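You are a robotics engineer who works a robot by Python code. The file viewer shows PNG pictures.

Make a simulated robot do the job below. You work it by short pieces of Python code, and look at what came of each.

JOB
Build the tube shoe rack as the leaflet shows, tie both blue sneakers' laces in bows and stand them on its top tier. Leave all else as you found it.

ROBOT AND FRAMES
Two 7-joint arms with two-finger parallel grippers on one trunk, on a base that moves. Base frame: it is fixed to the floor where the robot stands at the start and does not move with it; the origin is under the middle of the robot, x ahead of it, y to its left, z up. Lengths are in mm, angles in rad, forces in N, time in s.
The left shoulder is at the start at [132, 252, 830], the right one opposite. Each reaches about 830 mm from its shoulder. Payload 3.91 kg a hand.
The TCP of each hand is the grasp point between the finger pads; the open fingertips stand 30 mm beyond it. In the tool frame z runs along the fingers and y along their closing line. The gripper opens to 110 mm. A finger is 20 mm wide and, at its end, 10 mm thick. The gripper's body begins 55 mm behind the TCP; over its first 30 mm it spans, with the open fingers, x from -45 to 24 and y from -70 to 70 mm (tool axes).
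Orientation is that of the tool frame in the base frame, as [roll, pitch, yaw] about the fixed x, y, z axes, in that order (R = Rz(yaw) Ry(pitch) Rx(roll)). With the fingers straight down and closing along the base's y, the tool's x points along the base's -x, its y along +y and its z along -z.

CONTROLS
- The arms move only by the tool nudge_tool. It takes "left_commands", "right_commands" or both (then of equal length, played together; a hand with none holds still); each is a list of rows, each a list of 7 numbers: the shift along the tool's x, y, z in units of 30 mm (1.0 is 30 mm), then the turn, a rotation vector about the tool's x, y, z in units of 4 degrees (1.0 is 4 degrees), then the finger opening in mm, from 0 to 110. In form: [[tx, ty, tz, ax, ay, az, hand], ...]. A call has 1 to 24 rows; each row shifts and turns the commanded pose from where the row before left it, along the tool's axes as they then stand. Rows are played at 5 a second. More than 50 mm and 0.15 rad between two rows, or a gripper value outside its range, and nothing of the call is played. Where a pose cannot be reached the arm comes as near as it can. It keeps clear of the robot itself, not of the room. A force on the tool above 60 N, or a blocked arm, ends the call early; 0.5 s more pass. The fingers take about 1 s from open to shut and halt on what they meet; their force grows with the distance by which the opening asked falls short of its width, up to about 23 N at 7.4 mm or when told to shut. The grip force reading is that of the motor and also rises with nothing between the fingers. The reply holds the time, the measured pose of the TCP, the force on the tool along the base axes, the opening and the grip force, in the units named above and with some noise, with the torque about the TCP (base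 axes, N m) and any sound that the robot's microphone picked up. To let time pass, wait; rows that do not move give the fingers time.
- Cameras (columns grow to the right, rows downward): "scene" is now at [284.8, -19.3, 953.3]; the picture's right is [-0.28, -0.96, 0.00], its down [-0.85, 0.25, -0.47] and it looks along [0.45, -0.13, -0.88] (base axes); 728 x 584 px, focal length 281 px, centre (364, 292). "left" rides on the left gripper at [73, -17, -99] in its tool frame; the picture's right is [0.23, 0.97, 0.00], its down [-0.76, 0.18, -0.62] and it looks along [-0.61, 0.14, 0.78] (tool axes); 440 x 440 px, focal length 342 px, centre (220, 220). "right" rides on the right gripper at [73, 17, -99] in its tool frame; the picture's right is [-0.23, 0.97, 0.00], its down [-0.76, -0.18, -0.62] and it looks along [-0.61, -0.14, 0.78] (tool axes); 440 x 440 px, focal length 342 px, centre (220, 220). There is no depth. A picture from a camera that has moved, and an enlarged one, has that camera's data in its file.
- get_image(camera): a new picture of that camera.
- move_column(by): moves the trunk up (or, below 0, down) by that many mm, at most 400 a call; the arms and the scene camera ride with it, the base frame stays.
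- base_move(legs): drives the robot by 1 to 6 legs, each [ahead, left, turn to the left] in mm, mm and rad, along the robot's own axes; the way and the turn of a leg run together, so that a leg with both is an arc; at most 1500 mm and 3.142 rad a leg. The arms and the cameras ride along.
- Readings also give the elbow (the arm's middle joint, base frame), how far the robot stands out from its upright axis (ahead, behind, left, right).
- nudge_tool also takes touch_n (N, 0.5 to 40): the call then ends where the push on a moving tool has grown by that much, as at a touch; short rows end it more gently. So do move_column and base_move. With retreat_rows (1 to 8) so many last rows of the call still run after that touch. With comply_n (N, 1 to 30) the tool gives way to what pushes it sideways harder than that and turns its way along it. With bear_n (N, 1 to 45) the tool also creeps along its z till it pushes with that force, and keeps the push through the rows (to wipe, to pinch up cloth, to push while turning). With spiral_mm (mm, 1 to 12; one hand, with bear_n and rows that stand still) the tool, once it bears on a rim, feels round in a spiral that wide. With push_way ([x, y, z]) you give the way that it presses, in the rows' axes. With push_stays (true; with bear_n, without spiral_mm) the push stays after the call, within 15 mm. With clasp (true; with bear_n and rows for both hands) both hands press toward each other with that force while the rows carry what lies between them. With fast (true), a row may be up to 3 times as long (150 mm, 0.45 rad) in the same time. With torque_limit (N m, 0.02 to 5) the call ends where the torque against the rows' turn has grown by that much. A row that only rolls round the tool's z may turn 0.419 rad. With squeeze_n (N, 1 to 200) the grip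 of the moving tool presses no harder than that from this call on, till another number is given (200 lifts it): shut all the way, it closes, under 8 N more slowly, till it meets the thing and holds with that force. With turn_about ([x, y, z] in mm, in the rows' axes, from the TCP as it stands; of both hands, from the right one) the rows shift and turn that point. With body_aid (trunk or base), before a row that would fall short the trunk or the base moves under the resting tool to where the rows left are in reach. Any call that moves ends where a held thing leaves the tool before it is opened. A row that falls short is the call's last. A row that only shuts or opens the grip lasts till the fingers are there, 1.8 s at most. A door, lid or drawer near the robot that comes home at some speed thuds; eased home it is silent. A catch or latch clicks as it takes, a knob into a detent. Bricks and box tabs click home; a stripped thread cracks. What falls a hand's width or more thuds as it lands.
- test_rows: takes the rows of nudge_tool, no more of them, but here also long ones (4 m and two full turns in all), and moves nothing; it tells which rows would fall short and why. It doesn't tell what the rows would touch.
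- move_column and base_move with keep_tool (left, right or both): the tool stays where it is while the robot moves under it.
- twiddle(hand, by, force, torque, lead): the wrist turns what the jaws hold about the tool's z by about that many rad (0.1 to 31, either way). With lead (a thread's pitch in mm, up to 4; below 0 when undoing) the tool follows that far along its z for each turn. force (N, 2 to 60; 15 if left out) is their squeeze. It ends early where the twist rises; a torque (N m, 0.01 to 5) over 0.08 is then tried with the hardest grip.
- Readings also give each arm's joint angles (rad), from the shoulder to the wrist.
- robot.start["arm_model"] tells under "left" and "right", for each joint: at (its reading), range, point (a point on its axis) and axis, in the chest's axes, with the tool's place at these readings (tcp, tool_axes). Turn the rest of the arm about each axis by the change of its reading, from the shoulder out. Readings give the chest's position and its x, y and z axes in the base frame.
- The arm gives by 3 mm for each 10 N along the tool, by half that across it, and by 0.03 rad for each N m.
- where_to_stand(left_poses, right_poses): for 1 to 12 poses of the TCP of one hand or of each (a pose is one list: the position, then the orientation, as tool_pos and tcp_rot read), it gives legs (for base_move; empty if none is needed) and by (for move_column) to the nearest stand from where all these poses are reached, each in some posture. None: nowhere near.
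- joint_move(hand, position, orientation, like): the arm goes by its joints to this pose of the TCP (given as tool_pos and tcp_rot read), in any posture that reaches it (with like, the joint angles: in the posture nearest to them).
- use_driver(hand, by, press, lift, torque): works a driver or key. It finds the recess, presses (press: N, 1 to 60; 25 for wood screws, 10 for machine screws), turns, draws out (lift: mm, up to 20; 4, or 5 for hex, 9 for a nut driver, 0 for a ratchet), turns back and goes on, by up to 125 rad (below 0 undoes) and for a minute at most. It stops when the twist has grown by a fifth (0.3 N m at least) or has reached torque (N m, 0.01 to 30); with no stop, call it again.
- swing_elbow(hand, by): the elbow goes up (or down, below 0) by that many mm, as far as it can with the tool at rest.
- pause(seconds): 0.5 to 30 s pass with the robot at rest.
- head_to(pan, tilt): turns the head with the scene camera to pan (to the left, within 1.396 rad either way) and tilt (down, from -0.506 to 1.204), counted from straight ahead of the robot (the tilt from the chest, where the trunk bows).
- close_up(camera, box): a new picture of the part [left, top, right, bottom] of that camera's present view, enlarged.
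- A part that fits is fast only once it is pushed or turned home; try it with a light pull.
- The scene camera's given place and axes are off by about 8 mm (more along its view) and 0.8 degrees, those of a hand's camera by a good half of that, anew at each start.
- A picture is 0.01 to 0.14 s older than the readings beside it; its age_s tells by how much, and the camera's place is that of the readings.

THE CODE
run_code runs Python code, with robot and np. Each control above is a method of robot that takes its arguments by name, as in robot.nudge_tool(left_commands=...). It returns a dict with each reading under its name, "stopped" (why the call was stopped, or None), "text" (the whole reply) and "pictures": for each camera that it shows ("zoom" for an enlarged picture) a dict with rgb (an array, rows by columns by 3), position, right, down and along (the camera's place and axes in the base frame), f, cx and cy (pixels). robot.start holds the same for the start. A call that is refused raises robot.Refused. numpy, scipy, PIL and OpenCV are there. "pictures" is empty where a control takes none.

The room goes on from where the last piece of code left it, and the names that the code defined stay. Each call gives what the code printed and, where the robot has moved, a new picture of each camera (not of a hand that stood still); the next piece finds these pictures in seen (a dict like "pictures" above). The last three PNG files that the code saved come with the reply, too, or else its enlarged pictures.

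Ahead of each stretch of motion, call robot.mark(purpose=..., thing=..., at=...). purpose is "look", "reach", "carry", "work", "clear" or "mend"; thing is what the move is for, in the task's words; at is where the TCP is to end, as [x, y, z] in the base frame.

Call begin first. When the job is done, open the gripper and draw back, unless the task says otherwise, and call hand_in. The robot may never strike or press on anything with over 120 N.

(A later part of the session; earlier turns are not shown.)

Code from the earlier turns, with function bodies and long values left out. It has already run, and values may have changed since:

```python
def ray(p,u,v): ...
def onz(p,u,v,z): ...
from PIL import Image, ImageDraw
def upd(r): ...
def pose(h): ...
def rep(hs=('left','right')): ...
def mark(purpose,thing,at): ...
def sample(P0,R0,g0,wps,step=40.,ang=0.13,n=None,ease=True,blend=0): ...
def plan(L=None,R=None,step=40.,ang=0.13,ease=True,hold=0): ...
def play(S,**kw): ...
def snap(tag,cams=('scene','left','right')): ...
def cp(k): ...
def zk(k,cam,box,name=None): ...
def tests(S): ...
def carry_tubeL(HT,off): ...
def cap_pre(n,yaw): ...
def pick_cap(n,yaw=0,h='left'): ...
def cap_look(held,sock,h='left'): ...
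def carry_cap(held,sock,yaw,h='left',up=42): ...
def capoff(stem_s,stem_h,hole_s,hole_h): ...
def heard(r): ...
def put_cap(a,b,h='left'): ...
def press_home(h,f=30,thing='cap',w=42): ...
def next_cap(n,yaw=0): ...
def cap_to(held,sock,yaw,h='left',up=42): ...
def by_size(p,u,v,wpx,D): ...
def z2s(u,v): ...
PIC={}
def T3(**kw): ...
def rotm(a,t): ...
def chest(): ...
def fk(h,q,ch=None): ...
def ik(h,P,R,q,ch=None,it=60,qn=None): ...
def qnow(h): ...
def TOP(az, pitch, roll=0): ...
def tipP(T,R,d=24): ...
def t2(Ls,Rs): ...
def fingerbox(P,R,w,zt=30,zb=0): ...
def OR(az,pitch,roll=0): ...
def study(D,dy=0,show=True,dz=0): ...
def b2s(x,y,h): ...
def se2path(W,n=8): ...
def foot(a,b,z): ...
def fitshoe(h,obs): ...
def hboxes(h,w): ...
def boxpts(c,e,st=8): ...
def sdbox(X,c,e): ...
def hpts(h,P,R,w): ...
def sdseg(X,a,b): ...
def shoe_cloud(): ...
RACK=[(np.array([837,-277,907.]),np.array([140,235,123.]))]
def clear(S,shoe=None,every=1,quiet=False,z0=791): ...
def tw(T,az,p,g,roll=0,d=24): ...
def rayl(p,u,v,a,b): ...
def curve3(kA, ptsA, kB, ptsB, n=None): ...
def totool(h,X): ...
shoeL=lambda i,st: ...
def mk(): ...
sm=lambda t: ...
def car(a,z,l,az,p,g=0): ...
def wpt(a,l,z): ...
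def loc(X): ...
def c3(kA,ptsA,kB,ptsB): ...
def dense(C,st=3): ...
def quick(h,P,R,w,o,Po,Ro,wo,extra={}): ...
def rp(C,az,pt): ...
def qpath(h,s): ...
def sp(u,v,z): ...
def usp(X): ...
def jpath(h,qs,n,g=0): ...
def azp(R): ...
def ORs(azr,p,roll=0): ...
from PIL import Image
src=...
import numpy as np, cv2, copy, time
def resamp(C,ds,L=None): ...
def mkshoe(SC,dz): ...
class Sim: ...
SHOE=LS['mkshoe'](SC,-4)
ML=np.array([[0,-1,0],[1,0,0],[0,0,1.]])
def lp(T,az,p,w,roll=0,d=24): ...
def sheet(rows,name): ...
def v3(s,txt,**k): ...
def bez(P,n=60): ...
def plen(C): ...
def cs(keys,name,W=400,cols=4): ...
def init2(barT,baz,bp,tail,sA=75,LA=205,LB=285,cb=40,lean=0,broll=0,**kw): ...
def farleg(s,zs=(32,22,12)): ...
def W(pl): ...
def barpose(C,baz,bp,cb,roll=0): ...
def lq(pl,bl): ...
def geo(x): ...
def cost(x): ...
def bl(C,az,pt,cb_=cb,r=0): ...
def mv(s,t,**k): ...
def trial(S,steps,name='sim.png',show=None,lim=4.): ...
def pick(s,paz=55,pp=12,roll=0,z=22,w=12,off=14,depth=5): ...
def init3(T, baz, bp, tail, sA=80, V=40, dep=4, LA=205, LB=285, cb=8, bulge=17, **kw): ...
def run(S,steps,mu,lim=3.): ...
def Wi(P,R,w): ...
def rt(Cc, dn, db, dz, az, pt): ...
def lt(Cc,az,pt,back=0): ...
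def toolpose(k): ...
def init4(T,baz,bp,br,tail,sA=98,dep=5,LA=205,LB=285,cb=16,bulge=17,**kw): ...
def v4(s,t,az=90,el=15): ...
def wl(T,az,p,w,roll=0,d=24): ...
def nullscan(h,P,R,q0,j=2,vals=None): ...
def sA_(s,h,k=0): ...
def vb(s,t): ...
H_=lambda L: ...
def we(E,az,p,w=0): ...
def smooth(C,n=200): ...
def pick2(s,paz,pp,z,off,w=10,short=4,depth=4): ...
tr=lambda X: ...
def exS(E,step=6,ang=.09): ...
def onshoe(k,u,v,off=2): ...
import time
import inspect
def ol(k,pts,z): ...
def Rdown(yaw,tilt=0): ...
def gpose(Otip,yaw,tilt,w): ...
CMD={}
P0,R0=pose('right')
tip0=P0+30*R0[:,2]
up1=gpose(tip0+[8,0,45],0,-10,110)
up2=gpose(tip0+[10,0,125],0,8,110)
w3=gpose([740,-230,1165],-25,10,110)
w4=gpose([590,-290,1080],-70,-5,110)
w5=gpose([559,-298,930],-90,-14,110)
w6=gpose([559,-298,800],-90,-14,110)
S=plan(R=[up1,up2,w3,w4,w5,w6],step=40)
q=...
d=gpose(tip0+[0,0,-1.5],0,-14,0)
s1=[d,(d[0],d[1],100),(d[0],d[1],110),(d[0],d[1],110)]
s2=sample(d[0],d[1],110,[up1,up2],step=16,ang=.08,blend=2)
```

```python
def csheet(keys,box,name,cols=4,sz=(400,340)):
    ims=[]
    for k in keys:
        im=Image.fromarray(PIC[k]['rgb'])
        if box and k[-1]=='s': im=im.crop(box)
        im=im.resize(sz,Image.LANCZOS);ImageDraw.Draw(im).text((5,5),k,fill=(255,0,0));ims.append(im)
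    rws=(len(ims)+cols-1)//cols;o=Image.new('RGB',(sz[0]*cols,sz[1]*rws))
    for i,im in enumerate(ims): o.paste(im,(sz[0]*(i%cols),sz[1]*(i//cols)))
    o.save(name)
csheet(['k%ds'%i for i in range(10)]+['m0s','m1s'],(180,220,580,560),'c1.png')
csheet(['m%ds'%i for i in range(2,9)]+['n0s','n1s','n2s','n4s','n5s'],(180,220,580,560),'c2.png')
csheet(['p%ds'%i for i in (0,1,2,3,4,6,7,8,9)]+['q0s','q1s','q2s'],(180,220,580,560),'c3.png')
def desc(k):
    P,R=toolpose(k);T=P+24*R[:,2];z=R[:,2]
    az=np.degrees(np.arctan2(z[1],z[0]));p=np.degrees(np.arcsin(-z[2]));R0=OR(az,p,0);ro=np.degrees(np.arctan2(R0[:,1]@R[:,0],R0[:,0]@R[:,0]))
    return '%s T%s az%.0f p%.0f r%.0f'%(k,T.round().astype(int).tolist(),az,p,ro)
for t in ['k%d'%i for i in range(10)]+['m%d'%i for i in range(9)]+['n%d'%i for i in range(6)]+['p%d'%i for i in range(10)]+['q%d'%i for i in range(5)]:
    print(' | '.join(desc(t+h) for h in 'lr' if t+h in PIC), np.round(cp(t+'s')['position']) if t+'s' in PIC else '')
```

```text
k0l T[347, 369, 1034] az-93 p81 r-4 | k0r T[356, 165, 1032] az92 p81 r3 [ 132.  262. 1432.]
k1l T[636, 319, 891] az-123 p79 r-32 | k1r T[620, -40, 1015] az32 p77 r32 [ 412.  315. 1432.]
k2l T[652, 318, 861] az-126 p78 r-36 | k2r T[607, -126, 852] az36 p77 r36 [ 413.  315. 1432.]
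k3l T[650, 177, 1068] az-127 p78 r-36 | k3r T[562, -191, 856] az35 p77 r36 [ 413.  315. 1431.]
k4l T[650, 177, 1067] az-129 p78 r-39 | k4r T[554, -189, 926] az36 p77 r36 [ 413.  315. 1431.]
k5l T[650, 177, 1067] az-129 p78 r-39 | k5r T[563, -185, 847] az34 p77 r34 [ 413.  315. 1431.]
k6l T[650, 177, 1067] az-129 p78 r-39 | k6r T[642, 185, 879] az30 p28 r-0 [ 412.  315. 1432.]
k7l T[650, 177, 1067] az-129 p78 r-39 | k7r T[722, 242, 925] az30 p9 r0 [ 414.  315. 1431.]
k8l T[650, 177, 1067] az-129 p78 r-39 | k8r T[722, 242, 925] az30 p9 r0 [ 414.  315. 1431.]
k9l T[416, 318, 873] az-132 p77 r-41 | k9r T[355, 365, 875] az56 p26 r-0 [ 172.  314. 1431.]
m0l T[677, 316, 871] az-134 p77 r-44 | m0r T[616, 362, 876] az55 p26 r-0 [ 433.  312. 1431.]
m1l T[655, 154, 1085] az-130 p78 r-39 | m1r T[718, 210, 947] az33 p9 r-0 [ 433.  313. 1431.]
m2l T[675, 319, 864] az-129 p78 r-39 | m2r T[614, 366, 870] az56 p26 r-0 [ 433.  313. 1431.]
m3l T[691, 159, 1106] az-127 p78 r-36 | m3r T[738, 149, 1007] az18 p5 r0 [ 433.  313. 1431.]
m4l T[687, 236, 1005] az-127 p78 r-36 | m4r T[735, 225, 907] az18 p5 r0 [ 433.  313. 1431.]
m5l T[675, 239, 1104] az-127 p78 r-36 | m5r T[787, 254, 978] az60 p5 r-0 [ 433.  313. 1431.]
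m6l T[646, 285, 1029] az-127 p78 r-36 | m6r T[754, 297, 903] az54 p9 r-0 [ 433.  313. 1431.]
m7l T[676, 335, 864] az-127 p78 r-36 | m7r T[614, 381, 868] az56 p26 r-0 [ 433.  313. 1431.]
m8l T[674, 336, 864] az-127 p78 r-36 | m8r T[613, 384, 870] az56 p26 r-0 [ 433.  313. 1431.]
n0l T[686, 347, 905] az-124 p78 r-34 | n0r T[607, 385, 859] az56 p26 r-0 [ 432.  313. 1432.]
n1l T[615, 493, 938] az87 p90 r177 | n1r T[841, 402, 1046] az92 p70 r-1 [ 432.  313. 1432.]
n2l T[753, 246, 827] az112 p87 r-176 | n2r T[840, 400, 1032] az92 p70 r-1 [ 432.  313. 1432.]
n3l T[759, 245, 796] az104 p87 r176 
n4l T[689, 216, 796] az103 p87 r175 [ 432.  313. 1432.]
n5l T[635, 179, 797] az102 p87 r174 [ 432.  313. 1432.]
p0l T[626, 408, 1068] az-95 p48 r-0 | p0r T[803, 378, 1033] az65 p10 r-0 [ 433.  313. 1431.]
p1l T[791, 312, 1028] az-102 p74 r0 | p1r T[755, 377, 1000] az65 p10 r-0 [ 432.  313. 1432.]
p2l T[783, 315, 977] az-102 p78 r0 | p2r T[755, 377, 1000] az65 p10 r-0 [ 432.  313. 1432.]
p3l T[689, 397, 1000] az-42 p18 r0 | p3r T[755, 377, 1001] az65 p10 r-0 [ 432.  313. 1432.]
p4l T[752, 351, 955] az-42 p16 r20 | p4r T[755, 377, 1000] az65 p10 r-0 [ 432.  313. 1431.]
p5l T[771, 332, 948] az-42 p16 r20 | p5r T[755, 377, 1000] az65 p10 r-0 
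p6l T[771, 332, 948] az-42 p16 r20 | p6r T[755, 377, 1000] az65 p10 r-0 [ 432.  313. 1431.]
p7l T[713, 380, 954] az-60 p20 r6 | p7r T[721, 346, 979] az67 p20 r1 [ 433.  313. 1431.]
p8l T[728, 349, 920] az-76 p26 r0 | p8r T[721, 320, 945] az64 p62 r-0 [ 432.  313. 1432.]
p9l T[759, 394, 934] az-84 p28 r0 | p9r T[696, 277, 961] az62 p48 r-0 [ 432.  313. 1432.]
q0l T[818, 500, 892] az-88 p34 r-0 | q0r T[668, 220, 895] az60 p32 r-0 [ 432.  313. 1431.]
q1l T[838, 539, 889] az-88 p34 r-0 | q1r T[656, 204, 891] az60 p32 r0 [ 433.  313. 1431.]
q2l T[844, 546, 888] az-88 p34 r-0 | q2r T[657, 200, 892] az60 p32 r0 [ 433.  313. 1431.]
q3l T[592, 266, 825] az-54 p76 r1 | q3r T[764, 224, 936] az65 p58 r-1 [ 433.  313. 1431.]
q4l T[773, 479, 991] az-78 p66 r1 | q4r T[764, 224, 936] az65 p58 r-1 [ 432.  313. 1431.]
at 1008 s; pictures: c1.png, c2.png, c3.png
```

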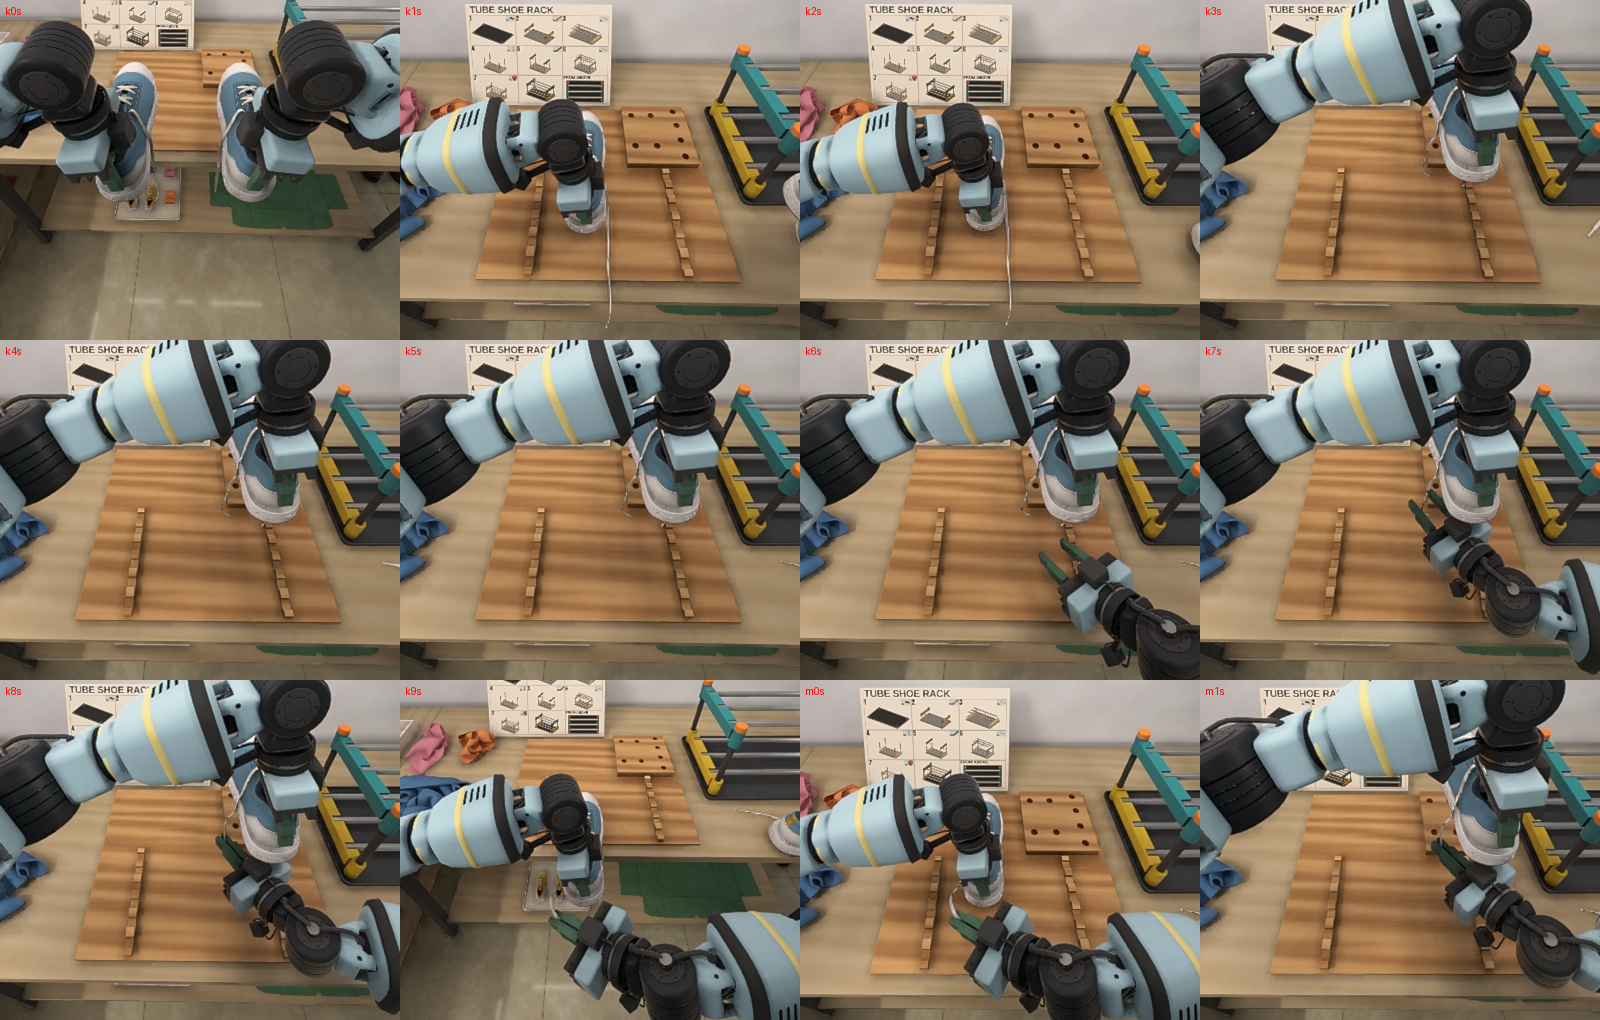

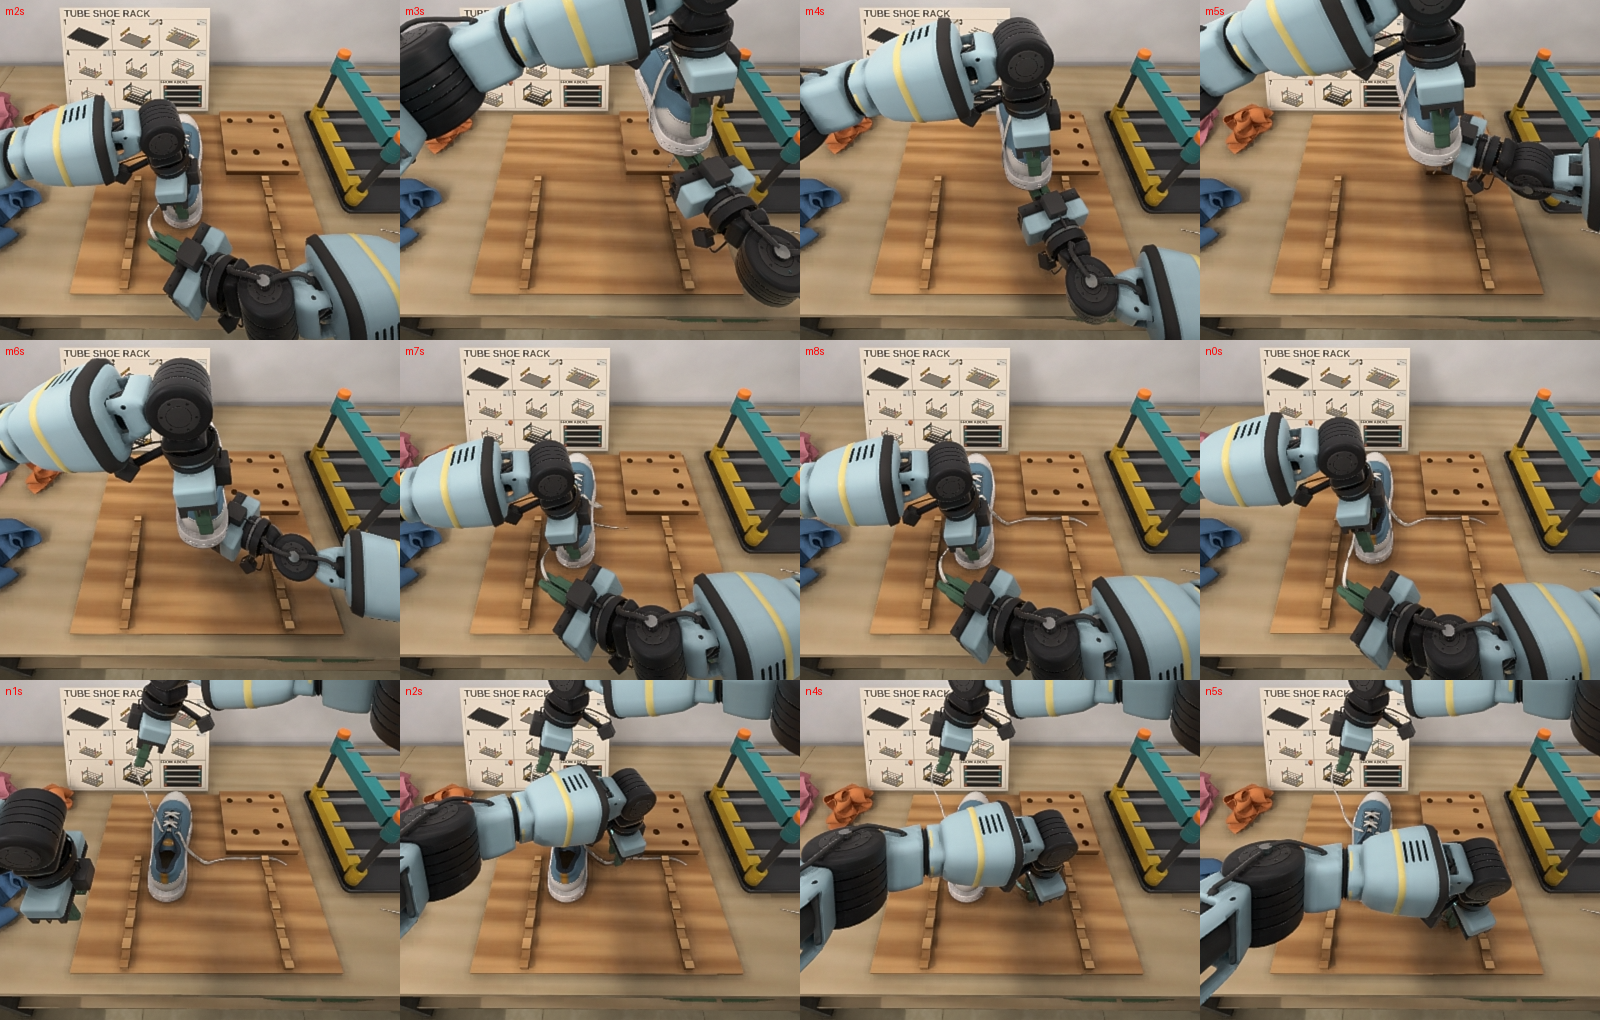

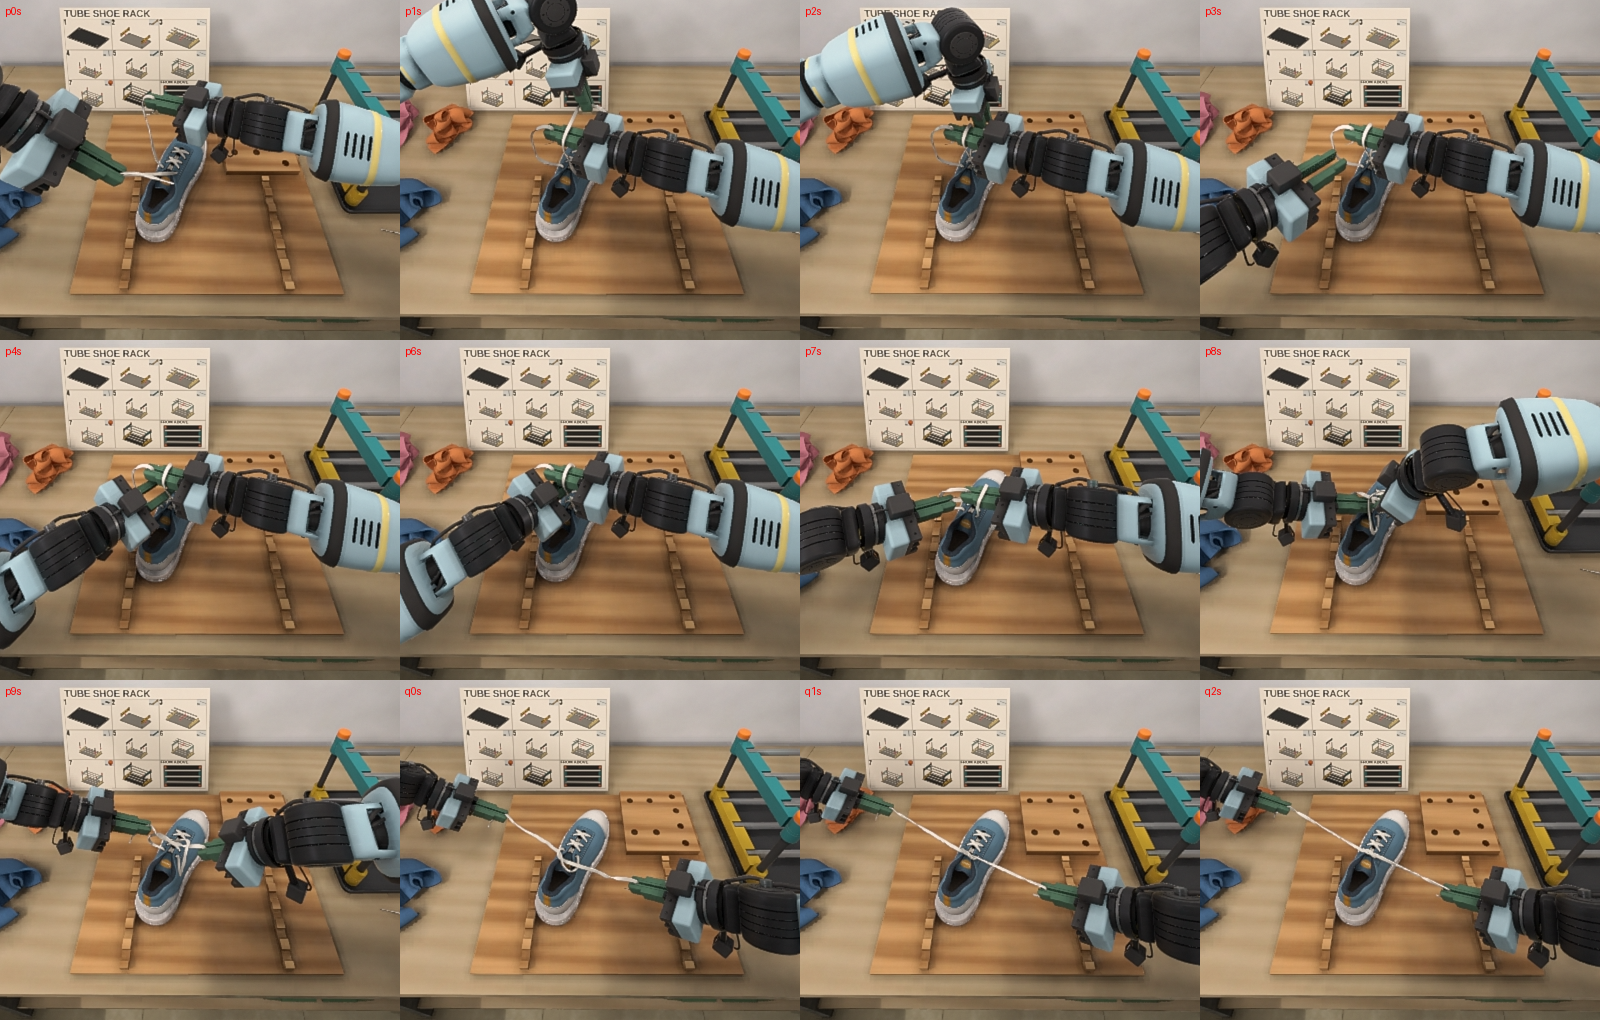

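```python
print(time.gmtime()[3:5])
print(src if isinstance(src,str) else type(src))
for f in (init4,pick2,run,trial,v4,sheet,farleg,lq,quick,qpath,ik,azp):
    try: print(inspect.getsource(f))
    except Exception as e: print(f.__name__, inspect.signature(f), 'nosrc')
print(SHOE,ML,RACK)
```

```text
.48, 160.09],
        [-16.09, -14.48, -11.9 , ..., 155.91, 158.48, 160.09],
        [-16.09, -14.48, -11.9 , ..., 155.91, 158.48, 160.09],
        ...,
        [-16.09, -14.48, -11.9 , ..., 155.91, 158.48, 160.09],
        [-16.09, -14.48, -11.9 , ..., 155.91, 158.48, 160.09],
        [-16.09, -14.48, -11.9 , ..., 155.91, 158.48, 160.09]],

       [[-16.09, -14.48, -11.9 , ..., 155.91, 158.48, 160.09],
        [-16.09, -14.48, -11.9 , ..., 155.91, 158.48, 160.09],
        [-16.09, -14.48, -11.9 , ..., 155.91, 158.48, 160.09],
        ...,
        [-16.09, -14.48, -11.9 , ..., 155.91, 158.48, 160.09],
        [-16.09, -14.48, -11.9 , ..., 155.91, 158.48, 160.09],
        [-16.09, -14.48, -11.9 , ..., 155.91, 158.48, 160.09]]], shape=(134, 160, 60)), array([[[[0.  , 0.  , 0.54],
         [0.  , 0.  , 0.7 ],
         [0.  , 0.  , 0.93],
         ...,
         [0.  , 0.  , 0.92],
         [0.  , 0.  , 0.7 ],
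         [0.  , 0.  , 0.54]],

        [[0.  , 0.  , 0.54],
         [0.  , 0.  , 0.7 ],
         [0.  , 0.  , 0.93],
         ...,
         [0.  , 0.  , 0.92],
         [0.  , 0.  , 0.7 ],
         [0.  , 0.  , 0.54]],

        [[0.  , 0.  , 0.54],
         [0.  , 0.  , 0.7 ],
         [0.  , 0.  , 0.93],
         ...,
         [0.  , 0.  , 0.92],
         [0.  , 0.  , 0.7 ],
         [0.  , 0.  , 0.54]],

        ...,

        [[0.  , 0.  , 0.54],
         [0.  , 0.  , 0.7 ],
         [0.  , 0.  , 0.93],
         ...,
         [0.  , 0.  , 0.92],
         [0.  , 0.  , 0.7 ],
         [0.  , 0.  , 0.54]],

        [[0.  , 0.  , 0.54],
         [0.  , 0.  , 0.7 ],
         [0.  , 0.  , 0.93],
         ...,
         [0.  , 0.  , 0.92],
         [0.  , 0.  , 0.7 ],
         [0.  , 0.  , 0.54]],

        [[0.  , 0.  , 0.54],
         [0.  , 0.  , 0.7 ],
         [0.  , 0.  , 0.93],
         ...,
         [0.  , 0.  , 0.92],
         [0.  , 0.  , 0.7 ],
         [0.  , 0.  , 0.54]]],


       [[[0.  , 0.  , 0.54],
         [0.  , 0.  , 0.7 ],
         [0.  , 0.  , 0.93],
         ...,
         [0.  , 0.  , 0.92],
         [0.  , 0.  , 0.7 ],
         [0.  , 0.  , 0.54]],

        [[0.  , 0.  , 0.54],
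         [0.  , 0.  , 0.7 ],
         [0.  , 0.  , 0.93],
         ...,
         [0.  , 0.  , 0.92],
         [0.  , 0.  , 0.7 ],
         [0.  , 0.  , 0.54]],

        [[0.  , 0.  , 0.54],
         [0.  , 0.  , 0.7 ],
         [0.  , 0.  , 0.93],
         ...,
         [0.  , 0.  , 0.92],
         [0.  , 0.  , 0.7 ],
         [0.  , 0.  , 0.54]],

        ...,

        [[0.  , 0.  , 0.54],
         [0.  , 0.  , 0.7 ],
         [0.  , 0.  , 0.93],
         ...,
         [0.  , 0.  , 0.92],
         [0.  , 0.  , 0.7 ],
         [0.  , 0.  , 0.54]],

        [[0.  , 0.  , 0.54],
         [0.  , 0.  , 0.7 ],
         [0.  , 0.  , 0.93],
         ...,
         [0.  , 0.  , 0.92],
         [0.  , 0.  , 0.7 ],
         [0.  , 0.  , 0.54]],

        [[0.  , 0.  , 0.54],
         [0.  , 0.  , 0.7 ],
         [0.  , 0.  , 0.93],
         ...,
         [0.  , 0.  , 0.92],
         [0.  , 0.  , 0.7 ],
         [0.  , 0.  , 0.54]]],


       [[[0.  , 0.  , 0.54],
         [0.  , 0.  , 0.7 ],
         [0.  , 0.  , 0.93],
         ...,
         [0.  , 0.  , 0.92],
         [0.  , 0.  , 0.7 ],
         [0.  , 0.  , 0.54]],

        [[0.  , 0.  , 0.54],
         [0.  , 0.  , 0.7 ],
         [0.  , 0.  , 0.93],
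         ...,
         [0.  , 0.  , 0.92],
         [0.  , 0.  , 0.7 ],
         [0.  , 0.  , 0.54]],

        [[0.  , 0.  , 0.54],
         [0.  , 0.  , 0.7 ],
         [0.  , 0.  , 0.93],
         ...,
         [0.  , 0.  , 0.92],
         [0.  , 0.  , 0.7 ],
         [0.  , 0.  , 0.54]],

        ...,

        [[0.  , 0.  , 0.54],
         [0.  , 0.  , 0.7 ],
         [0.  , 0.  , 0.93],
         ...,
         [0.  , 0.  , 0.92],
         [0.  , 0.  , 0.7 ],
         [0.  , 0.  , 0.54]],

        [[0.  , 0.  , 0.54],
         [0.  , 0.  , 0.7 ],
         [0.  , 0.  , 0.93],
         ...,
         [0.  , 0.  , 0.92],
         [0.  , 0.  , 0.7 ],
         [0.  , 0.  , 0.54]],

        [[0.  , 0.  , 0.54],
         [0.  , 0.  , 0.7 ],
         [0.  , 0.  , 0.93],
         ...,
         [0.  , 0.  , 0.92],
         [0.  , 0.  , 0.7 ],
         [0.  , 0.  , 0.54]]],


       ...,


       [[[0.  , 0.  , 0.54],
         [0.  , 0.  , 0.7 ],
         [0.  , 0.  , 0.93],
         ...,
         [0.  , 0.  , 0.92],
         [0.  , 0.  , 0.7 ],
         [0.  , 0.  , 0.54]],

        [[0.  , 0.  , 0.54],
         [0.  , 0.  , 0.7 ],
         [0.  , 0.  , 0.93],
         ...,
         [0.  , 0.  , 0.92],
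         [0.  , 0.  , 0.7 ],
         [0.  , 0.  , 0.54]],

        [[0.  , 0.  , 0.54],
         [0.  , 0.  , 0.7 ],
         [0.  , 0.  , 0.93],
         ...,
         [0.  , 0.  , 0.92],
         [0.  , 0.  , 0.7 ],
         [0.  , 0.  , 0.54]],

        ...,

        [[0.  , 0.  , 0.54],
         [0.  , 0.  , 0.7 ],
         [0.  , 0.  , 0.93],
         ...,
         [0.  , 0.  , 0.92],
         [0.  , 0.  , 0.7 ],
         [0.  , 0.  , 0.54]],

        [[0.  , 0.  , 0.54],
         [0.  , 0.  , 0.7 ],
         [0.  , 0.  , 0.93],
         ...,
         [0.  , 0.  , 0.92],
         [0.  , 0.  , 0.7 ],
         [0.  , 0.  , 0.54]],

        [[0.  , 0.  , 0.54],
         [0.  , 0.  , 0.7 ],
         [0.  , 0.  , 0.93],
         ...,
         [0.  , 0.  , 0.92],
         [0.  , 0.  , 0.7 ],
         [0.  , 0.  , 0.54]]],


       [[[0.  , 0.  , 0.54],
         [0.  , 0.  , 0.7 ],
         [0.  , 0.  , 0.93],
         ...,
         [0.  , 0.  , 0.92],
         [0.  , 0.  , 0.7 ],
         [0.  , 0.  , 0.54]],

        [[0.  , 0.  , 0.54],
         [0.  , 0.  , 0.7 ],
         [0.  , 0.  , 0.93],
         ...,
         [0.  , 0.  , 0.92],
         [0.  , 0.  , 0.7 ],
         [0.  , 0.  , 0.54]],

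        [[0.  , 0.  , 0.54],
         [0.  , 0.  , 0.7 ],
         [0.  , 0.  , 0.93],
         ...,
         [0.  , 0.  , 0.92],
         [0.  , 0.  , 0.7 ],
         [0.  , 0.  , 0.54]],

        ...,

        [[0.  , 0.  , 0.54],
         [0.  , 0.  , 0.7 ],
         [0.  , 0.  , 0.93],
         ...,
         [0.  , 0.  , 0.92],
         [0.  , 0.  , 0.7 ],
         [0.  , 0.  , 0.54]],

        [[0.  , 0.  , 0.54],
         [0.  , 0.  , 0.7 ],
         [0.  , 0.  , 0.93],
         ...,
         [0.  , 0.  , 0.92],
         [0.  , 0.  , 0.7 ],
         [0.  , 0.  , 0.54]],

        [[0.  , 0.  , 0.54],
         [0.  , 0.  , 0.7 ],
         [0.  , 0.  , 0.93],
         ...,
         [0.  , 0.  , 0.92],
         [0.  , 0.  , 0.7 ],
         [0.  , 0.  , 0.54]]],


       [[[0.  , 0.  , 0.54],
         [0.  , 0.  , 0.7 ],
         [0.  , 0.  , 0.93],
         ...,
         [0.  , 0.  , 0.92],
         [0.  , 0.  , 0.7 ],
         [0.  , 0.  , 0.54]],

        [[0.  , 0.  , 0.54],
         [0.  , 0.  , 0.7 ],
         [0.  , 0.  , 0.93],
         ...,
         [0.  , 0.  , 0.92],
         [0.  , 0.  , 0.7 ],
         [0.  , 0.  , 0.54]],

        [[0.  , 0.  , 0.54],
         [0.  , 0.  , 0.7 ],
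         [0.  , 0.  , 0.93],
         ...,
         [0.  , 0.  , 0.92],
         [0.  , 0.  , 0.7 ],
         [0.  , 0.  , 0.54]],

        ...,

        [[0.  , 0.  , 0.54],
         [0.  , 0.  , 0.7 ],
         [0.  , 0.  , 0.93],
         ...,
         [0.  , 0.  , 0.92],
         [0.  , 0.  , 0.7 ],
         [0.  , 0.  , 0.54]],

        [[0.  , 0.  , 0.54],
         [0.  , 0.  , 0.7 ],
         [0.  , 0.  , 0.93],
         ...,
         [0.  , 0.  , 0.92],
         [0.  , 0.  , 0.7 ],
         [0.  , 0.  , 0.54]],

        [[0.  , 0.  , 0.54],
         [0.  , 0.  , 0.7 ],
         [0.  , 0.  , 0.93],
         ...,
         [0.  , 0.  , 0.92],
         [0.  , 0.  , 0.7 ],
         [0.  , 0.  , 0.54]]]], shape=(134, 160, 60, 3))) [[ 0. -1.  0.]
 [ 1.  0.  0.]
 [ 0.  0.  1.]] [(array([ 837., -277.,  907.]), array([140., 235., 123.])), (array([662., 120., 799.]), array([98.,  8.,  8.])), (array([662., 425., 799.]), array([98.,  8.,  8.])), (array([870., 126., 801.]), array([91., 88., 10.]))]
at 1008 s; pictures: none, as the robot has not moved
```

```python
print(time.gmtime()[3:5])
print(src[:9000] if isinstance(src,str) else type(src))
```

```text
gaussian_filter(D,1.3)
    return o,h,D,np.stack(np.gradient(D,h),-1)
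class Sim:
    def __init__(s,strands,shoe,ds=3.,EI=135000.,mu=1.5,mul=.5,mus=.6,r=1.5):
        s.ds=ds;s.x=np.vstack(strands);s.n=[len(a) for a in strands];s.N=len(s.x);s.off=np.r_[0,np.cumsum(s.n)]
        s.seg=np.concatenate([np.arange(s.off[k],s.off[k+1]-1) for k in range(len(strands))])
        b=np.concatenate([np.arange(s.off[k]+1,s.off[k+1]-1) for k in range(len(strands))])
        D=np.zeros((len(b),s.N));i=np.arange(len(b));D[i,b-1]=1;D[i,b]=-2;D[i,b+1]=1
        s.Kb=D.T@D*EI/ds**3;s.Hb=np.kron(s.Kb,np.eye(3));s.ks=2e5;s.kc=6e4;s.mu,s.mul,s.mus,s.r=mu,mul,mus,r;s.shoe=shoe
        s.fix=np.array([s.off[k] for k in range(len(strands))]);s.fx=s.x[s.fix].copy();s.hand={};s.att={};s.c=.4;s.F={};s.log=[];s.lam={}
    def boxes(s,w):
        C=[];E=[]
        for sg in(1,-1): C+=[[0,sg*(w/2+5),12],[0,sg*(w/2+7.5),-27.5]];E+=[[10,5,18],[10,7.5,27.5]]
        C+=[[0,0,-80]];E+=[[25,70,25]];return np.array(C,float),np.array(E,float)
    def contacts(s,x,pairs):
        out=[];i=s.seg;sm=np.vstack([x[i],(x[i]+x[i+1])/2]);I=np.r_[i,i];T=np.r_[np.zeros(len(i)),np.full(len(i),.5)]
        def add(k,n,d,dv,mu,tag): out.append((np.column_stack([I[k],I[k]+1,I[k],I[k]]),np.column_stack([1-T[k],T[k],0*T[k],0*T[k]]),n,d,dv,np.full(len(k),mu),np.full(len(k),tag)))
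        for hi,h in enumerate(('left','right')):
            if h not in s.hand: continue
            P,R,w=s.hand[h];P0,R0,w0=s.h0[h];L=(sm-P)@R;C,E=s.boxes(max(w,2*s.r+.05));q=np.abs(L[:,None]-C)-(E-1)
            qp=np.maximum(q,0);o=np.linalg.norm(qp,axis=2);d=o+np.minimum(q.max(2),0)-1-s.r;k,b=np.nonzero(d<0)
            if len(k):
                n=np.where(o[k,b,None]>1e-9,qp[k,b]/np.maximum(o[k,b,None],1e-9),np.eye(3)[q[k,b].argmax(1)])*np.sign(L[k]-C[b])
                L0=L[k].copy();L0[:,1]-=np.sign(C[b,1])*(w-w0)/2
                add(k,n@R.T,d[k,b],sm[k]-(L0@R0.T+P0),s.mu,hi)
        o,hh,D,Gd=s.shoe;g=((sm-o)/hh).T;d=ndi.map_coordinates(D,g,order=1,mode='nearest')-s.r;k=np.nonzero((d<0)&~np.isin(I,np.r_[s.fix,s.fix+1]))[0]
        if len(k):
            n=np.column_stack([ndi.map_coordinates(Gd[...,a],g[:,k],order=1,mode='nearest') for a in range(3)]);n/=np.linalg.norm(n,axis=1)[:,None]+1e-9
            add(k,n,d[k]*.05,np.zeros((len(k),3)),s.mus,2)
        if len(pairs):
            a,b=pairs.T;d1=x[a+1]-x[a];d2=x[b+1]-x[b];r=x[a]-x[b];A=(d1*d1).sum(1);Ee=(d2*d2).sum(1);f=(d2*r).sum(1);c=(d1*r).sum(1);B=(d1*d2).sum(1)
            u=np.clip((B*f-c*Ee)/(A*Ee-B*B+1e-3),0,1);t=np.clip((B*u+f)/Ee,0,1);u=np.clip((B*t-c)/A,0,1)
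            v=r+d1*u[:,None]-d2*t[:,None];l=np.linalg.norm(v,axis=1);k=np.nonzero(l<2*s.r)[0]
            if len(k): out.append((np.column_stack([a[k],a[k]+1,b[k],b[k]+1]),np.column_stack([1-u[k],u[k],t[k]-1,-t[k]]),v[k]/(l[k,None]+1e-9),l[k]-2*s.r,np.zeros((len(k),3)),np.full(len(k),s.mul),np.full(len(k),3)))
        if not out: return None
        return [np.concatenate([o[j] for o in out]) for j in range(7)]
    def step(s,hands=None,its=8):
        s.h0=dict(s.hand)
        for h,v in (hands or {}).items():
            s.hand[h]=v;s.h0.setdefault(h,v)
            if v[2]>4.5 and h in s.att: del s.att[h]
        x0=s.x.copy();x=s.x.copy();i=s.seg;N=s.N
        ai=[s.fix];ax=[s.fx]
        for h,(k,L) in s.att.items(): P,R,w=s.hand[h];ai.append(k);ax.append(L@R.T+P)
        ai=np.concatenate(ai);ax=np.vstack(ax);ka=1e5;eps=.03
        mid=(x[i]+x[i+1])/2;pr=cKDTree(mid).query_pairs(s.ds+2*s.r+5,output_type='ndarray');pr=i[pr];pr=pr[np.abs(pr[:,0]-pr[:,1])>2]
        def base(x):
            e=x[i+1]-x[i];l=np.linalg.norm(e,axis=1)
            return .5*s.ks*((l-s.ds)**2).sum()+.5*(x*(s.Kb@x)).sum()+s.ds*x[:,2].sum()+.5*s.c*((x-x0)**2).sum()+.5*ka*((x[ai]-ax)**2).sum()
        def kk(ct): return np.where(ct[6]==2,s.kc*20,s.kc)
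        def cen(ct): return 0 if ct is None else .5*(kk(ct)*ct[3]**2).sum()
        ct=s.contacts(x,pr);fr=s.lam.get('ct')
        for it in range(its):
            e=x[i+1]-x[i];l=np.linalg.norm(e,axis=1);t=e/l[:,None];T=s.ks*(l-s.ds)
            g=s.Kb@x+s.c*(x-x0);g[:,2]+=s.ds;g[i+1]+=T[:,None]*t;g[i]-=T[:,None]*t;g[ai]+=ka*(x[ai]-ax)
            H=s.Hb.copy();dg=np.full(N,s.c);dg[ai]+=ka;H[np.arange(3*N),np.arange(3*N)]+=np.repeat(dg,3);H4=H.reshape(N,3,N,3)
            tt=t[:,:,None]*t[:,None,:];K=s.ks*tt+(np.maximum(T,0)/l)[:,None,None]*(np.eye(3)-tt)
            H4[i,:,i,:]+=K;H4[i+1,:,i+1,:]+=K;H4[i,:,i+1,:]-=K;H4[i+1,:,i,:]-=K
            def acc(I,W,G,K):
                np.add.at(g,I,W[:,:,None]*G[:,None,:])
                np.add.at(H4.transpose(0,2,1,3),(I[:,:,None].repeat(4,2),I[:,None,:].repeat(4,1)),(W[:,:,None]*W[:,None,:])[...,None,None]*K[:,None,None])
            if ct is not None:
                I,W,n,d,dv,mu,tag=ct;sc=np.where(tag==2,.05,1);acc(I,W,(kk(ct)*d*sc)[:,None]*n,(kk(ct)*sc*sc)[:,None,None]*n[:,:,None]*n[:,None,:])
            fe=lambda x:0
            if fr is not None:
                fI,fW,fn,fl,fL,ftag=fr;fdv=np.zeros((len(fl),3))
                for hi,h in enumerate(('left','right')):
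                    k=ftag==hi
                    if k.any(): P,R,w=s.hand[h];P0,R0,w0=s.h0[h];fdv[k]=(fL[k]@R.T+P)-(fL[k]@R0.T+P0)
                def rel(x): u=(fW[:,:,None]*(x-x0)[fI]).sum(1)-fdv;return u-(u*fn).sum(1)[:,None]*fn
                u=rel(x);m=np.sqrt((u*u).sum(1)+eps**2);acc(fI,fW,(fl/m)[:,None]*u,(fl/m)[:,None,None]*(np.eye(3)-fn[:,:,None]*fn[:,None,:]))
                fe=lambda x:(fl*np.sqrt((rel(x)**2).sum(1)+eps**2)).sum()
            dx=-cho_solve(cho_factor(H,check_finite=False,overwrite_a=True),g.ravel(),check_finite=False).reshape(N,3)
            mx=np.linalg.norm(dx,axis=1).max();a=min(1,1./(mx+1e-9));E0=base(x)+cen(ct)+fe(x)
            for ls in range(7):
                xn=x+a*dx;cn=s.contacts(xn,pr)
                if base(xn)+cen(cn)+fe(xn)<E0: break
                a*=.45
            x,ct=xn,cn
            if mx<.02: break
        s.x=x;s.lam['ct']=None;s.F={h:np.zeros(3) for h in s.hand};s.nc=[0,0]
        if ct is not None:
            I,W,n,d,dv,mu,tag=ct;lam=-kk(ct)*d*np.where(tag==2,.05,1);Xc=(W[:,:,None]*x[I]).sum(1);L=np.zeros_like(Xc)
            for hi,h in enumerate(('left','right')):
                k=tag==hi
                if k.any(): P,R,w=s.hand[h];L[k]=(Xc[k]-P)@R;s.nc[hi]=lam[k].sum()/NEWT
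            s.lam['ct']=(I,W,n,lam*mu,L,tag)
        T=s.ks*(np.linalg.norm(x[i+1]-x[i],axis=1)-s.ds)/NEWT;s.T=[T[(i>=s.off[k])&(i<s.off[k+1])].max() for k in range(len(s.n))]
        for h,(P,R,w) in s.hand.items():
            if w<=3.1 and h not in s.att and s.h0[h][2]>3.1: s.grab(h)
    def grab(s,h):
        P,R,w=s.hand[h];L=(s.x-P)@R;k=np.nonzero((np.abs(L[:,0])<10)&(np.abs(L[:,1])<2.5)&(L[:,2]>-20)&(L[:,2]<30.5))[0]
        if len(k): s.att[h]=(k,L[k]*[1,0,1])
        return k
    def move(s,n=None,lim=6.,dmax=.6,its=8,**tg):
        st={h:s.hand[h] for h in tg};rv={h:Rot_.from_matrix(tg[h][1]@st[h][1].T).as_rotvec() for h in tg};tp=lambda v:v[0]+24*v[1][:,2]
        n=n or int(max(max(np.linalg.norm(tp(tg[h])-tp(st[h]))+35*np.linalg.norm(rv[h]),abs(tg[h][2]-st[h][2])) for h in tg)/dmax)+1;mx=np.zeros(len(s.n))
        for j in range(1,n+1):
            a=j/n;H={}
            for h in tg:
                R=Rot_.from_rotvec(rv[h]*a).as_matrix()@st[h][1];H[h]=(tp(st[h])*(1-a)+tp(tg[h])*a-24*R[:,2],R,st[h][2]*(1-a)+tg[h][2]*a)
            s.step(H,its);mx=np.maximum(mx,s.T)
            if mx.max()>lim: return 'STOP %.2f'%a,mx.round(2)
        return 'ok',mx.round(2)
    def relax(s,n,its=8):
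        for j in range(n): s.step(None,its)
    def cp(s): sh=s.shoe;s.shoe=None;Hb=s.Hb;s.Hb=None;c=copy.deepcopy(s);c.shoe=s.shoe=sh;c.Hb=s.Hb=Hb;return c
    def view(s,az,el,cen=(0,0,25),sc=2.2,W=400,txt=''):
        a,e=np.radians([az,el]);f=np.array([-np.sin(a)*np.cos(e),np.cos(a)*np.cos(e),-np.sin(e)]);r=np.array([np.cos(a),np.sin(a),0]);dn=np.cross(f,r)
        im=np.full((W,W,3),255,np.uint8);pj=lambda X:np.column_s
at 1008 s; pictures: none, as the robot has not moved
```

```python
w3=gpose([745,-225,1168],-22,10,110);w4=gpose([600,-285,1085],-68,-4,110);w5=gpose([559,-300,945],-90,-14,110)
P0,R0=CMD['right'][:2]
S={'right':sample(P0,R0,110,[w3,w4,w5],step=36,ang=.13,blend=2)};print(len(S['right']));tests(S)
mark('reach','right blue sneaker',gpose([559,-298,800],-90,-14,110)[0])
r=play(S);rep()
snap('v2',('scene','right'))
zk('v2rz','right',[60,0,380,300],'v2rz.png')
```

```text
16
every row is in reach
left P [ 748.97  535.2  1018.9 ] z [-0.116, -0.288, -0.95] y [0.929, -0.37, -0.001] F [0.67 0.02 0.4 ] T [-0.02, -0.01, 0.0] w 14.6 gf 0.0 q [1.54, 0.89, -1.45, 1.78, 1.72, -1.41, -1.09]
right P [ 558.02 -307.84  972.5 ] z [0.001, 0.245, -0.97] y [1.0, 0.003, 0.002] F [ 0.23 -0.22  0.2 ] T [-0.04, 0.01, -0.01] w 109.4 gf 0.2 q [1.63, 1.8, -1.77, 1.6, 1.84, -1.32, 1.29]
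t 1011.7 stopped None []
at 1012 s; pictures: scene, right, v2rz.png
```

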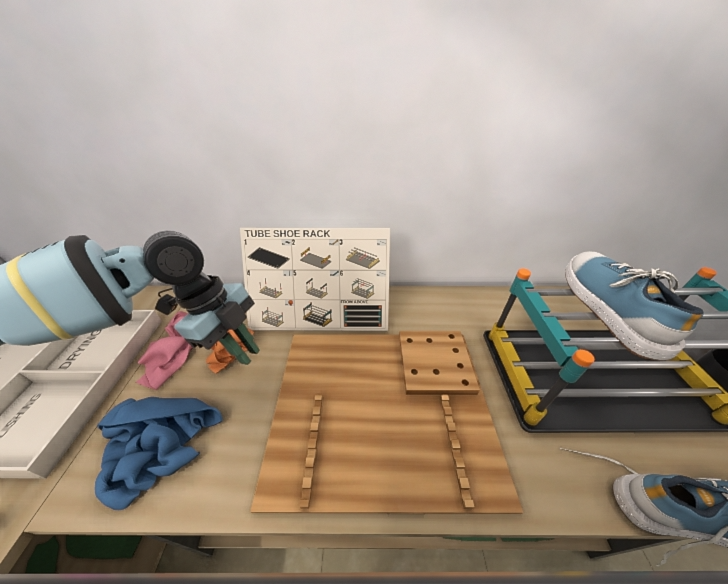

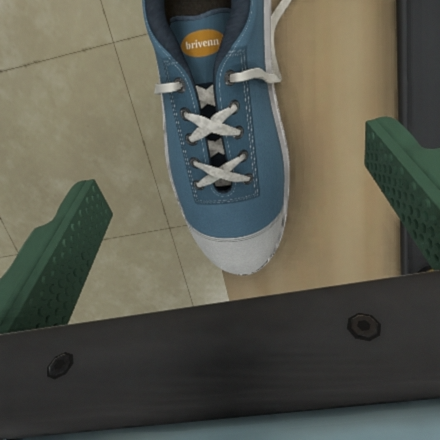

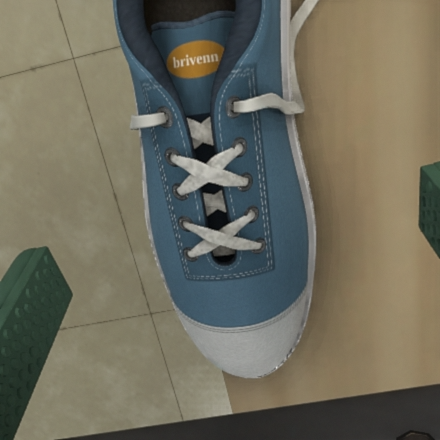

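```python
zk('v2z','scene',[550,420,728,584],'v2z.png')
p=cp('v2rz')
eI=onz(p,232,106,882);eO=onz(p,166,117,882);print('eyelets',eI.round(1),eO.round(1),np.linalg.norm(eI-eO))
for pts in([(291,60),(297,120),(308,170),(316,220),(314,270)],[(128,80),(137,130),(143,180),(153,245),(172,305)]):
    print([onz(p,*q_,810)[:2].round(1).tolist() for q_ in pts])
print('toe',onz(p,255,378,825).round(),'crosses',onz(p,210,170,889).round(),onz(p,222,236,877).round())
X,e=T3(v2rz=(232,106),v0z=(690,240));print(X,e)
X,e=T3(v2rz=(196,59),v0z=(655,280));print('logo',X,e)
pb=[onz(cp('v0z'),*q_,787) for q_ in((132,105),(200,121),(280,136),(340,156),(385,180),(408,195))];print(np.round(pb))
pc_=[onz(p,*q_,787) for q_ in((312,0),(295,30))];print(np.round(pc_))
path=np.vstack([pb,pc_[:1],[onz(p,298,80,800),onz(p,298,108,830),onz(p,275,100,872),eI]]);print(path.round(),plen(path))
o,d=ray(cp('v0z'),480,525)
for y in(-240,-255,-270): t=(y-o[1])/d[1];print('outer end',(o+t*d).round())
for q_ in((715,415),(680,435),(600,452),(540,475)):
    o,d=ray(cp('v0z'),*q_);t=(-268-o[1])/d[1];print((o+t*d).round())
```

```text
eyelets [ 563.4 -268.4  882. ] [ 536.3 -266.6  882. ] 27.187392657642842
[[595.3, -255.3], [593.9, -284.9], [596.0, -312.4], [596.4, -342.1], [591.0, -373.2]]
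[[509.0, -245.6], [506.4, -270.9], [501.9, -298.1], [496.7, -337.3], [497.7, -379.1]]
toe [ 542. -435.  825.] crosses [ 550. -290.  889.] [ 547. -322.  877.]
[ 565.27 -267.87  880.69] [2.0, 2.0]
logo [ 553.22 -247.83  870.4 ] [1.0, 1.0]
[[ 658. -100.  787.]
 [ 649. -135.  787.]
 [ 641. -177.  787.]
 [ 631. -205.  787.]
 [ 619. -222.  787.]
 [ 611. -229.  787.]]
[[ 613. -229.  787.]
 [ 602. -241.  787.]]
[[ 658. -100.  787.]
 [ 649. -135.  787.]
 [ 641. -177.  787.]
 [ 631. -205.  787.]
 [ 619. -222.  787.]
 [ 611. -229.  787.]
 [ 613. -229.  787.]
 [ 598. -266.  800.]
 [ 594. -278.  830.]
 [ 581. -270.  872.]
 [ 563. -268.  882.]] 280.4418121735927
outer end [ 487. -240.  688.]
outer end [ 488. -255.  667.]
outer end [ 490. -270.  647.]
[ 512. -268.  831.]
[ 508. -268.  807.]
[ 508. -268.  758.]
[ 504. -268.  712.]
at 1012 s; pictures: v2z.png
```

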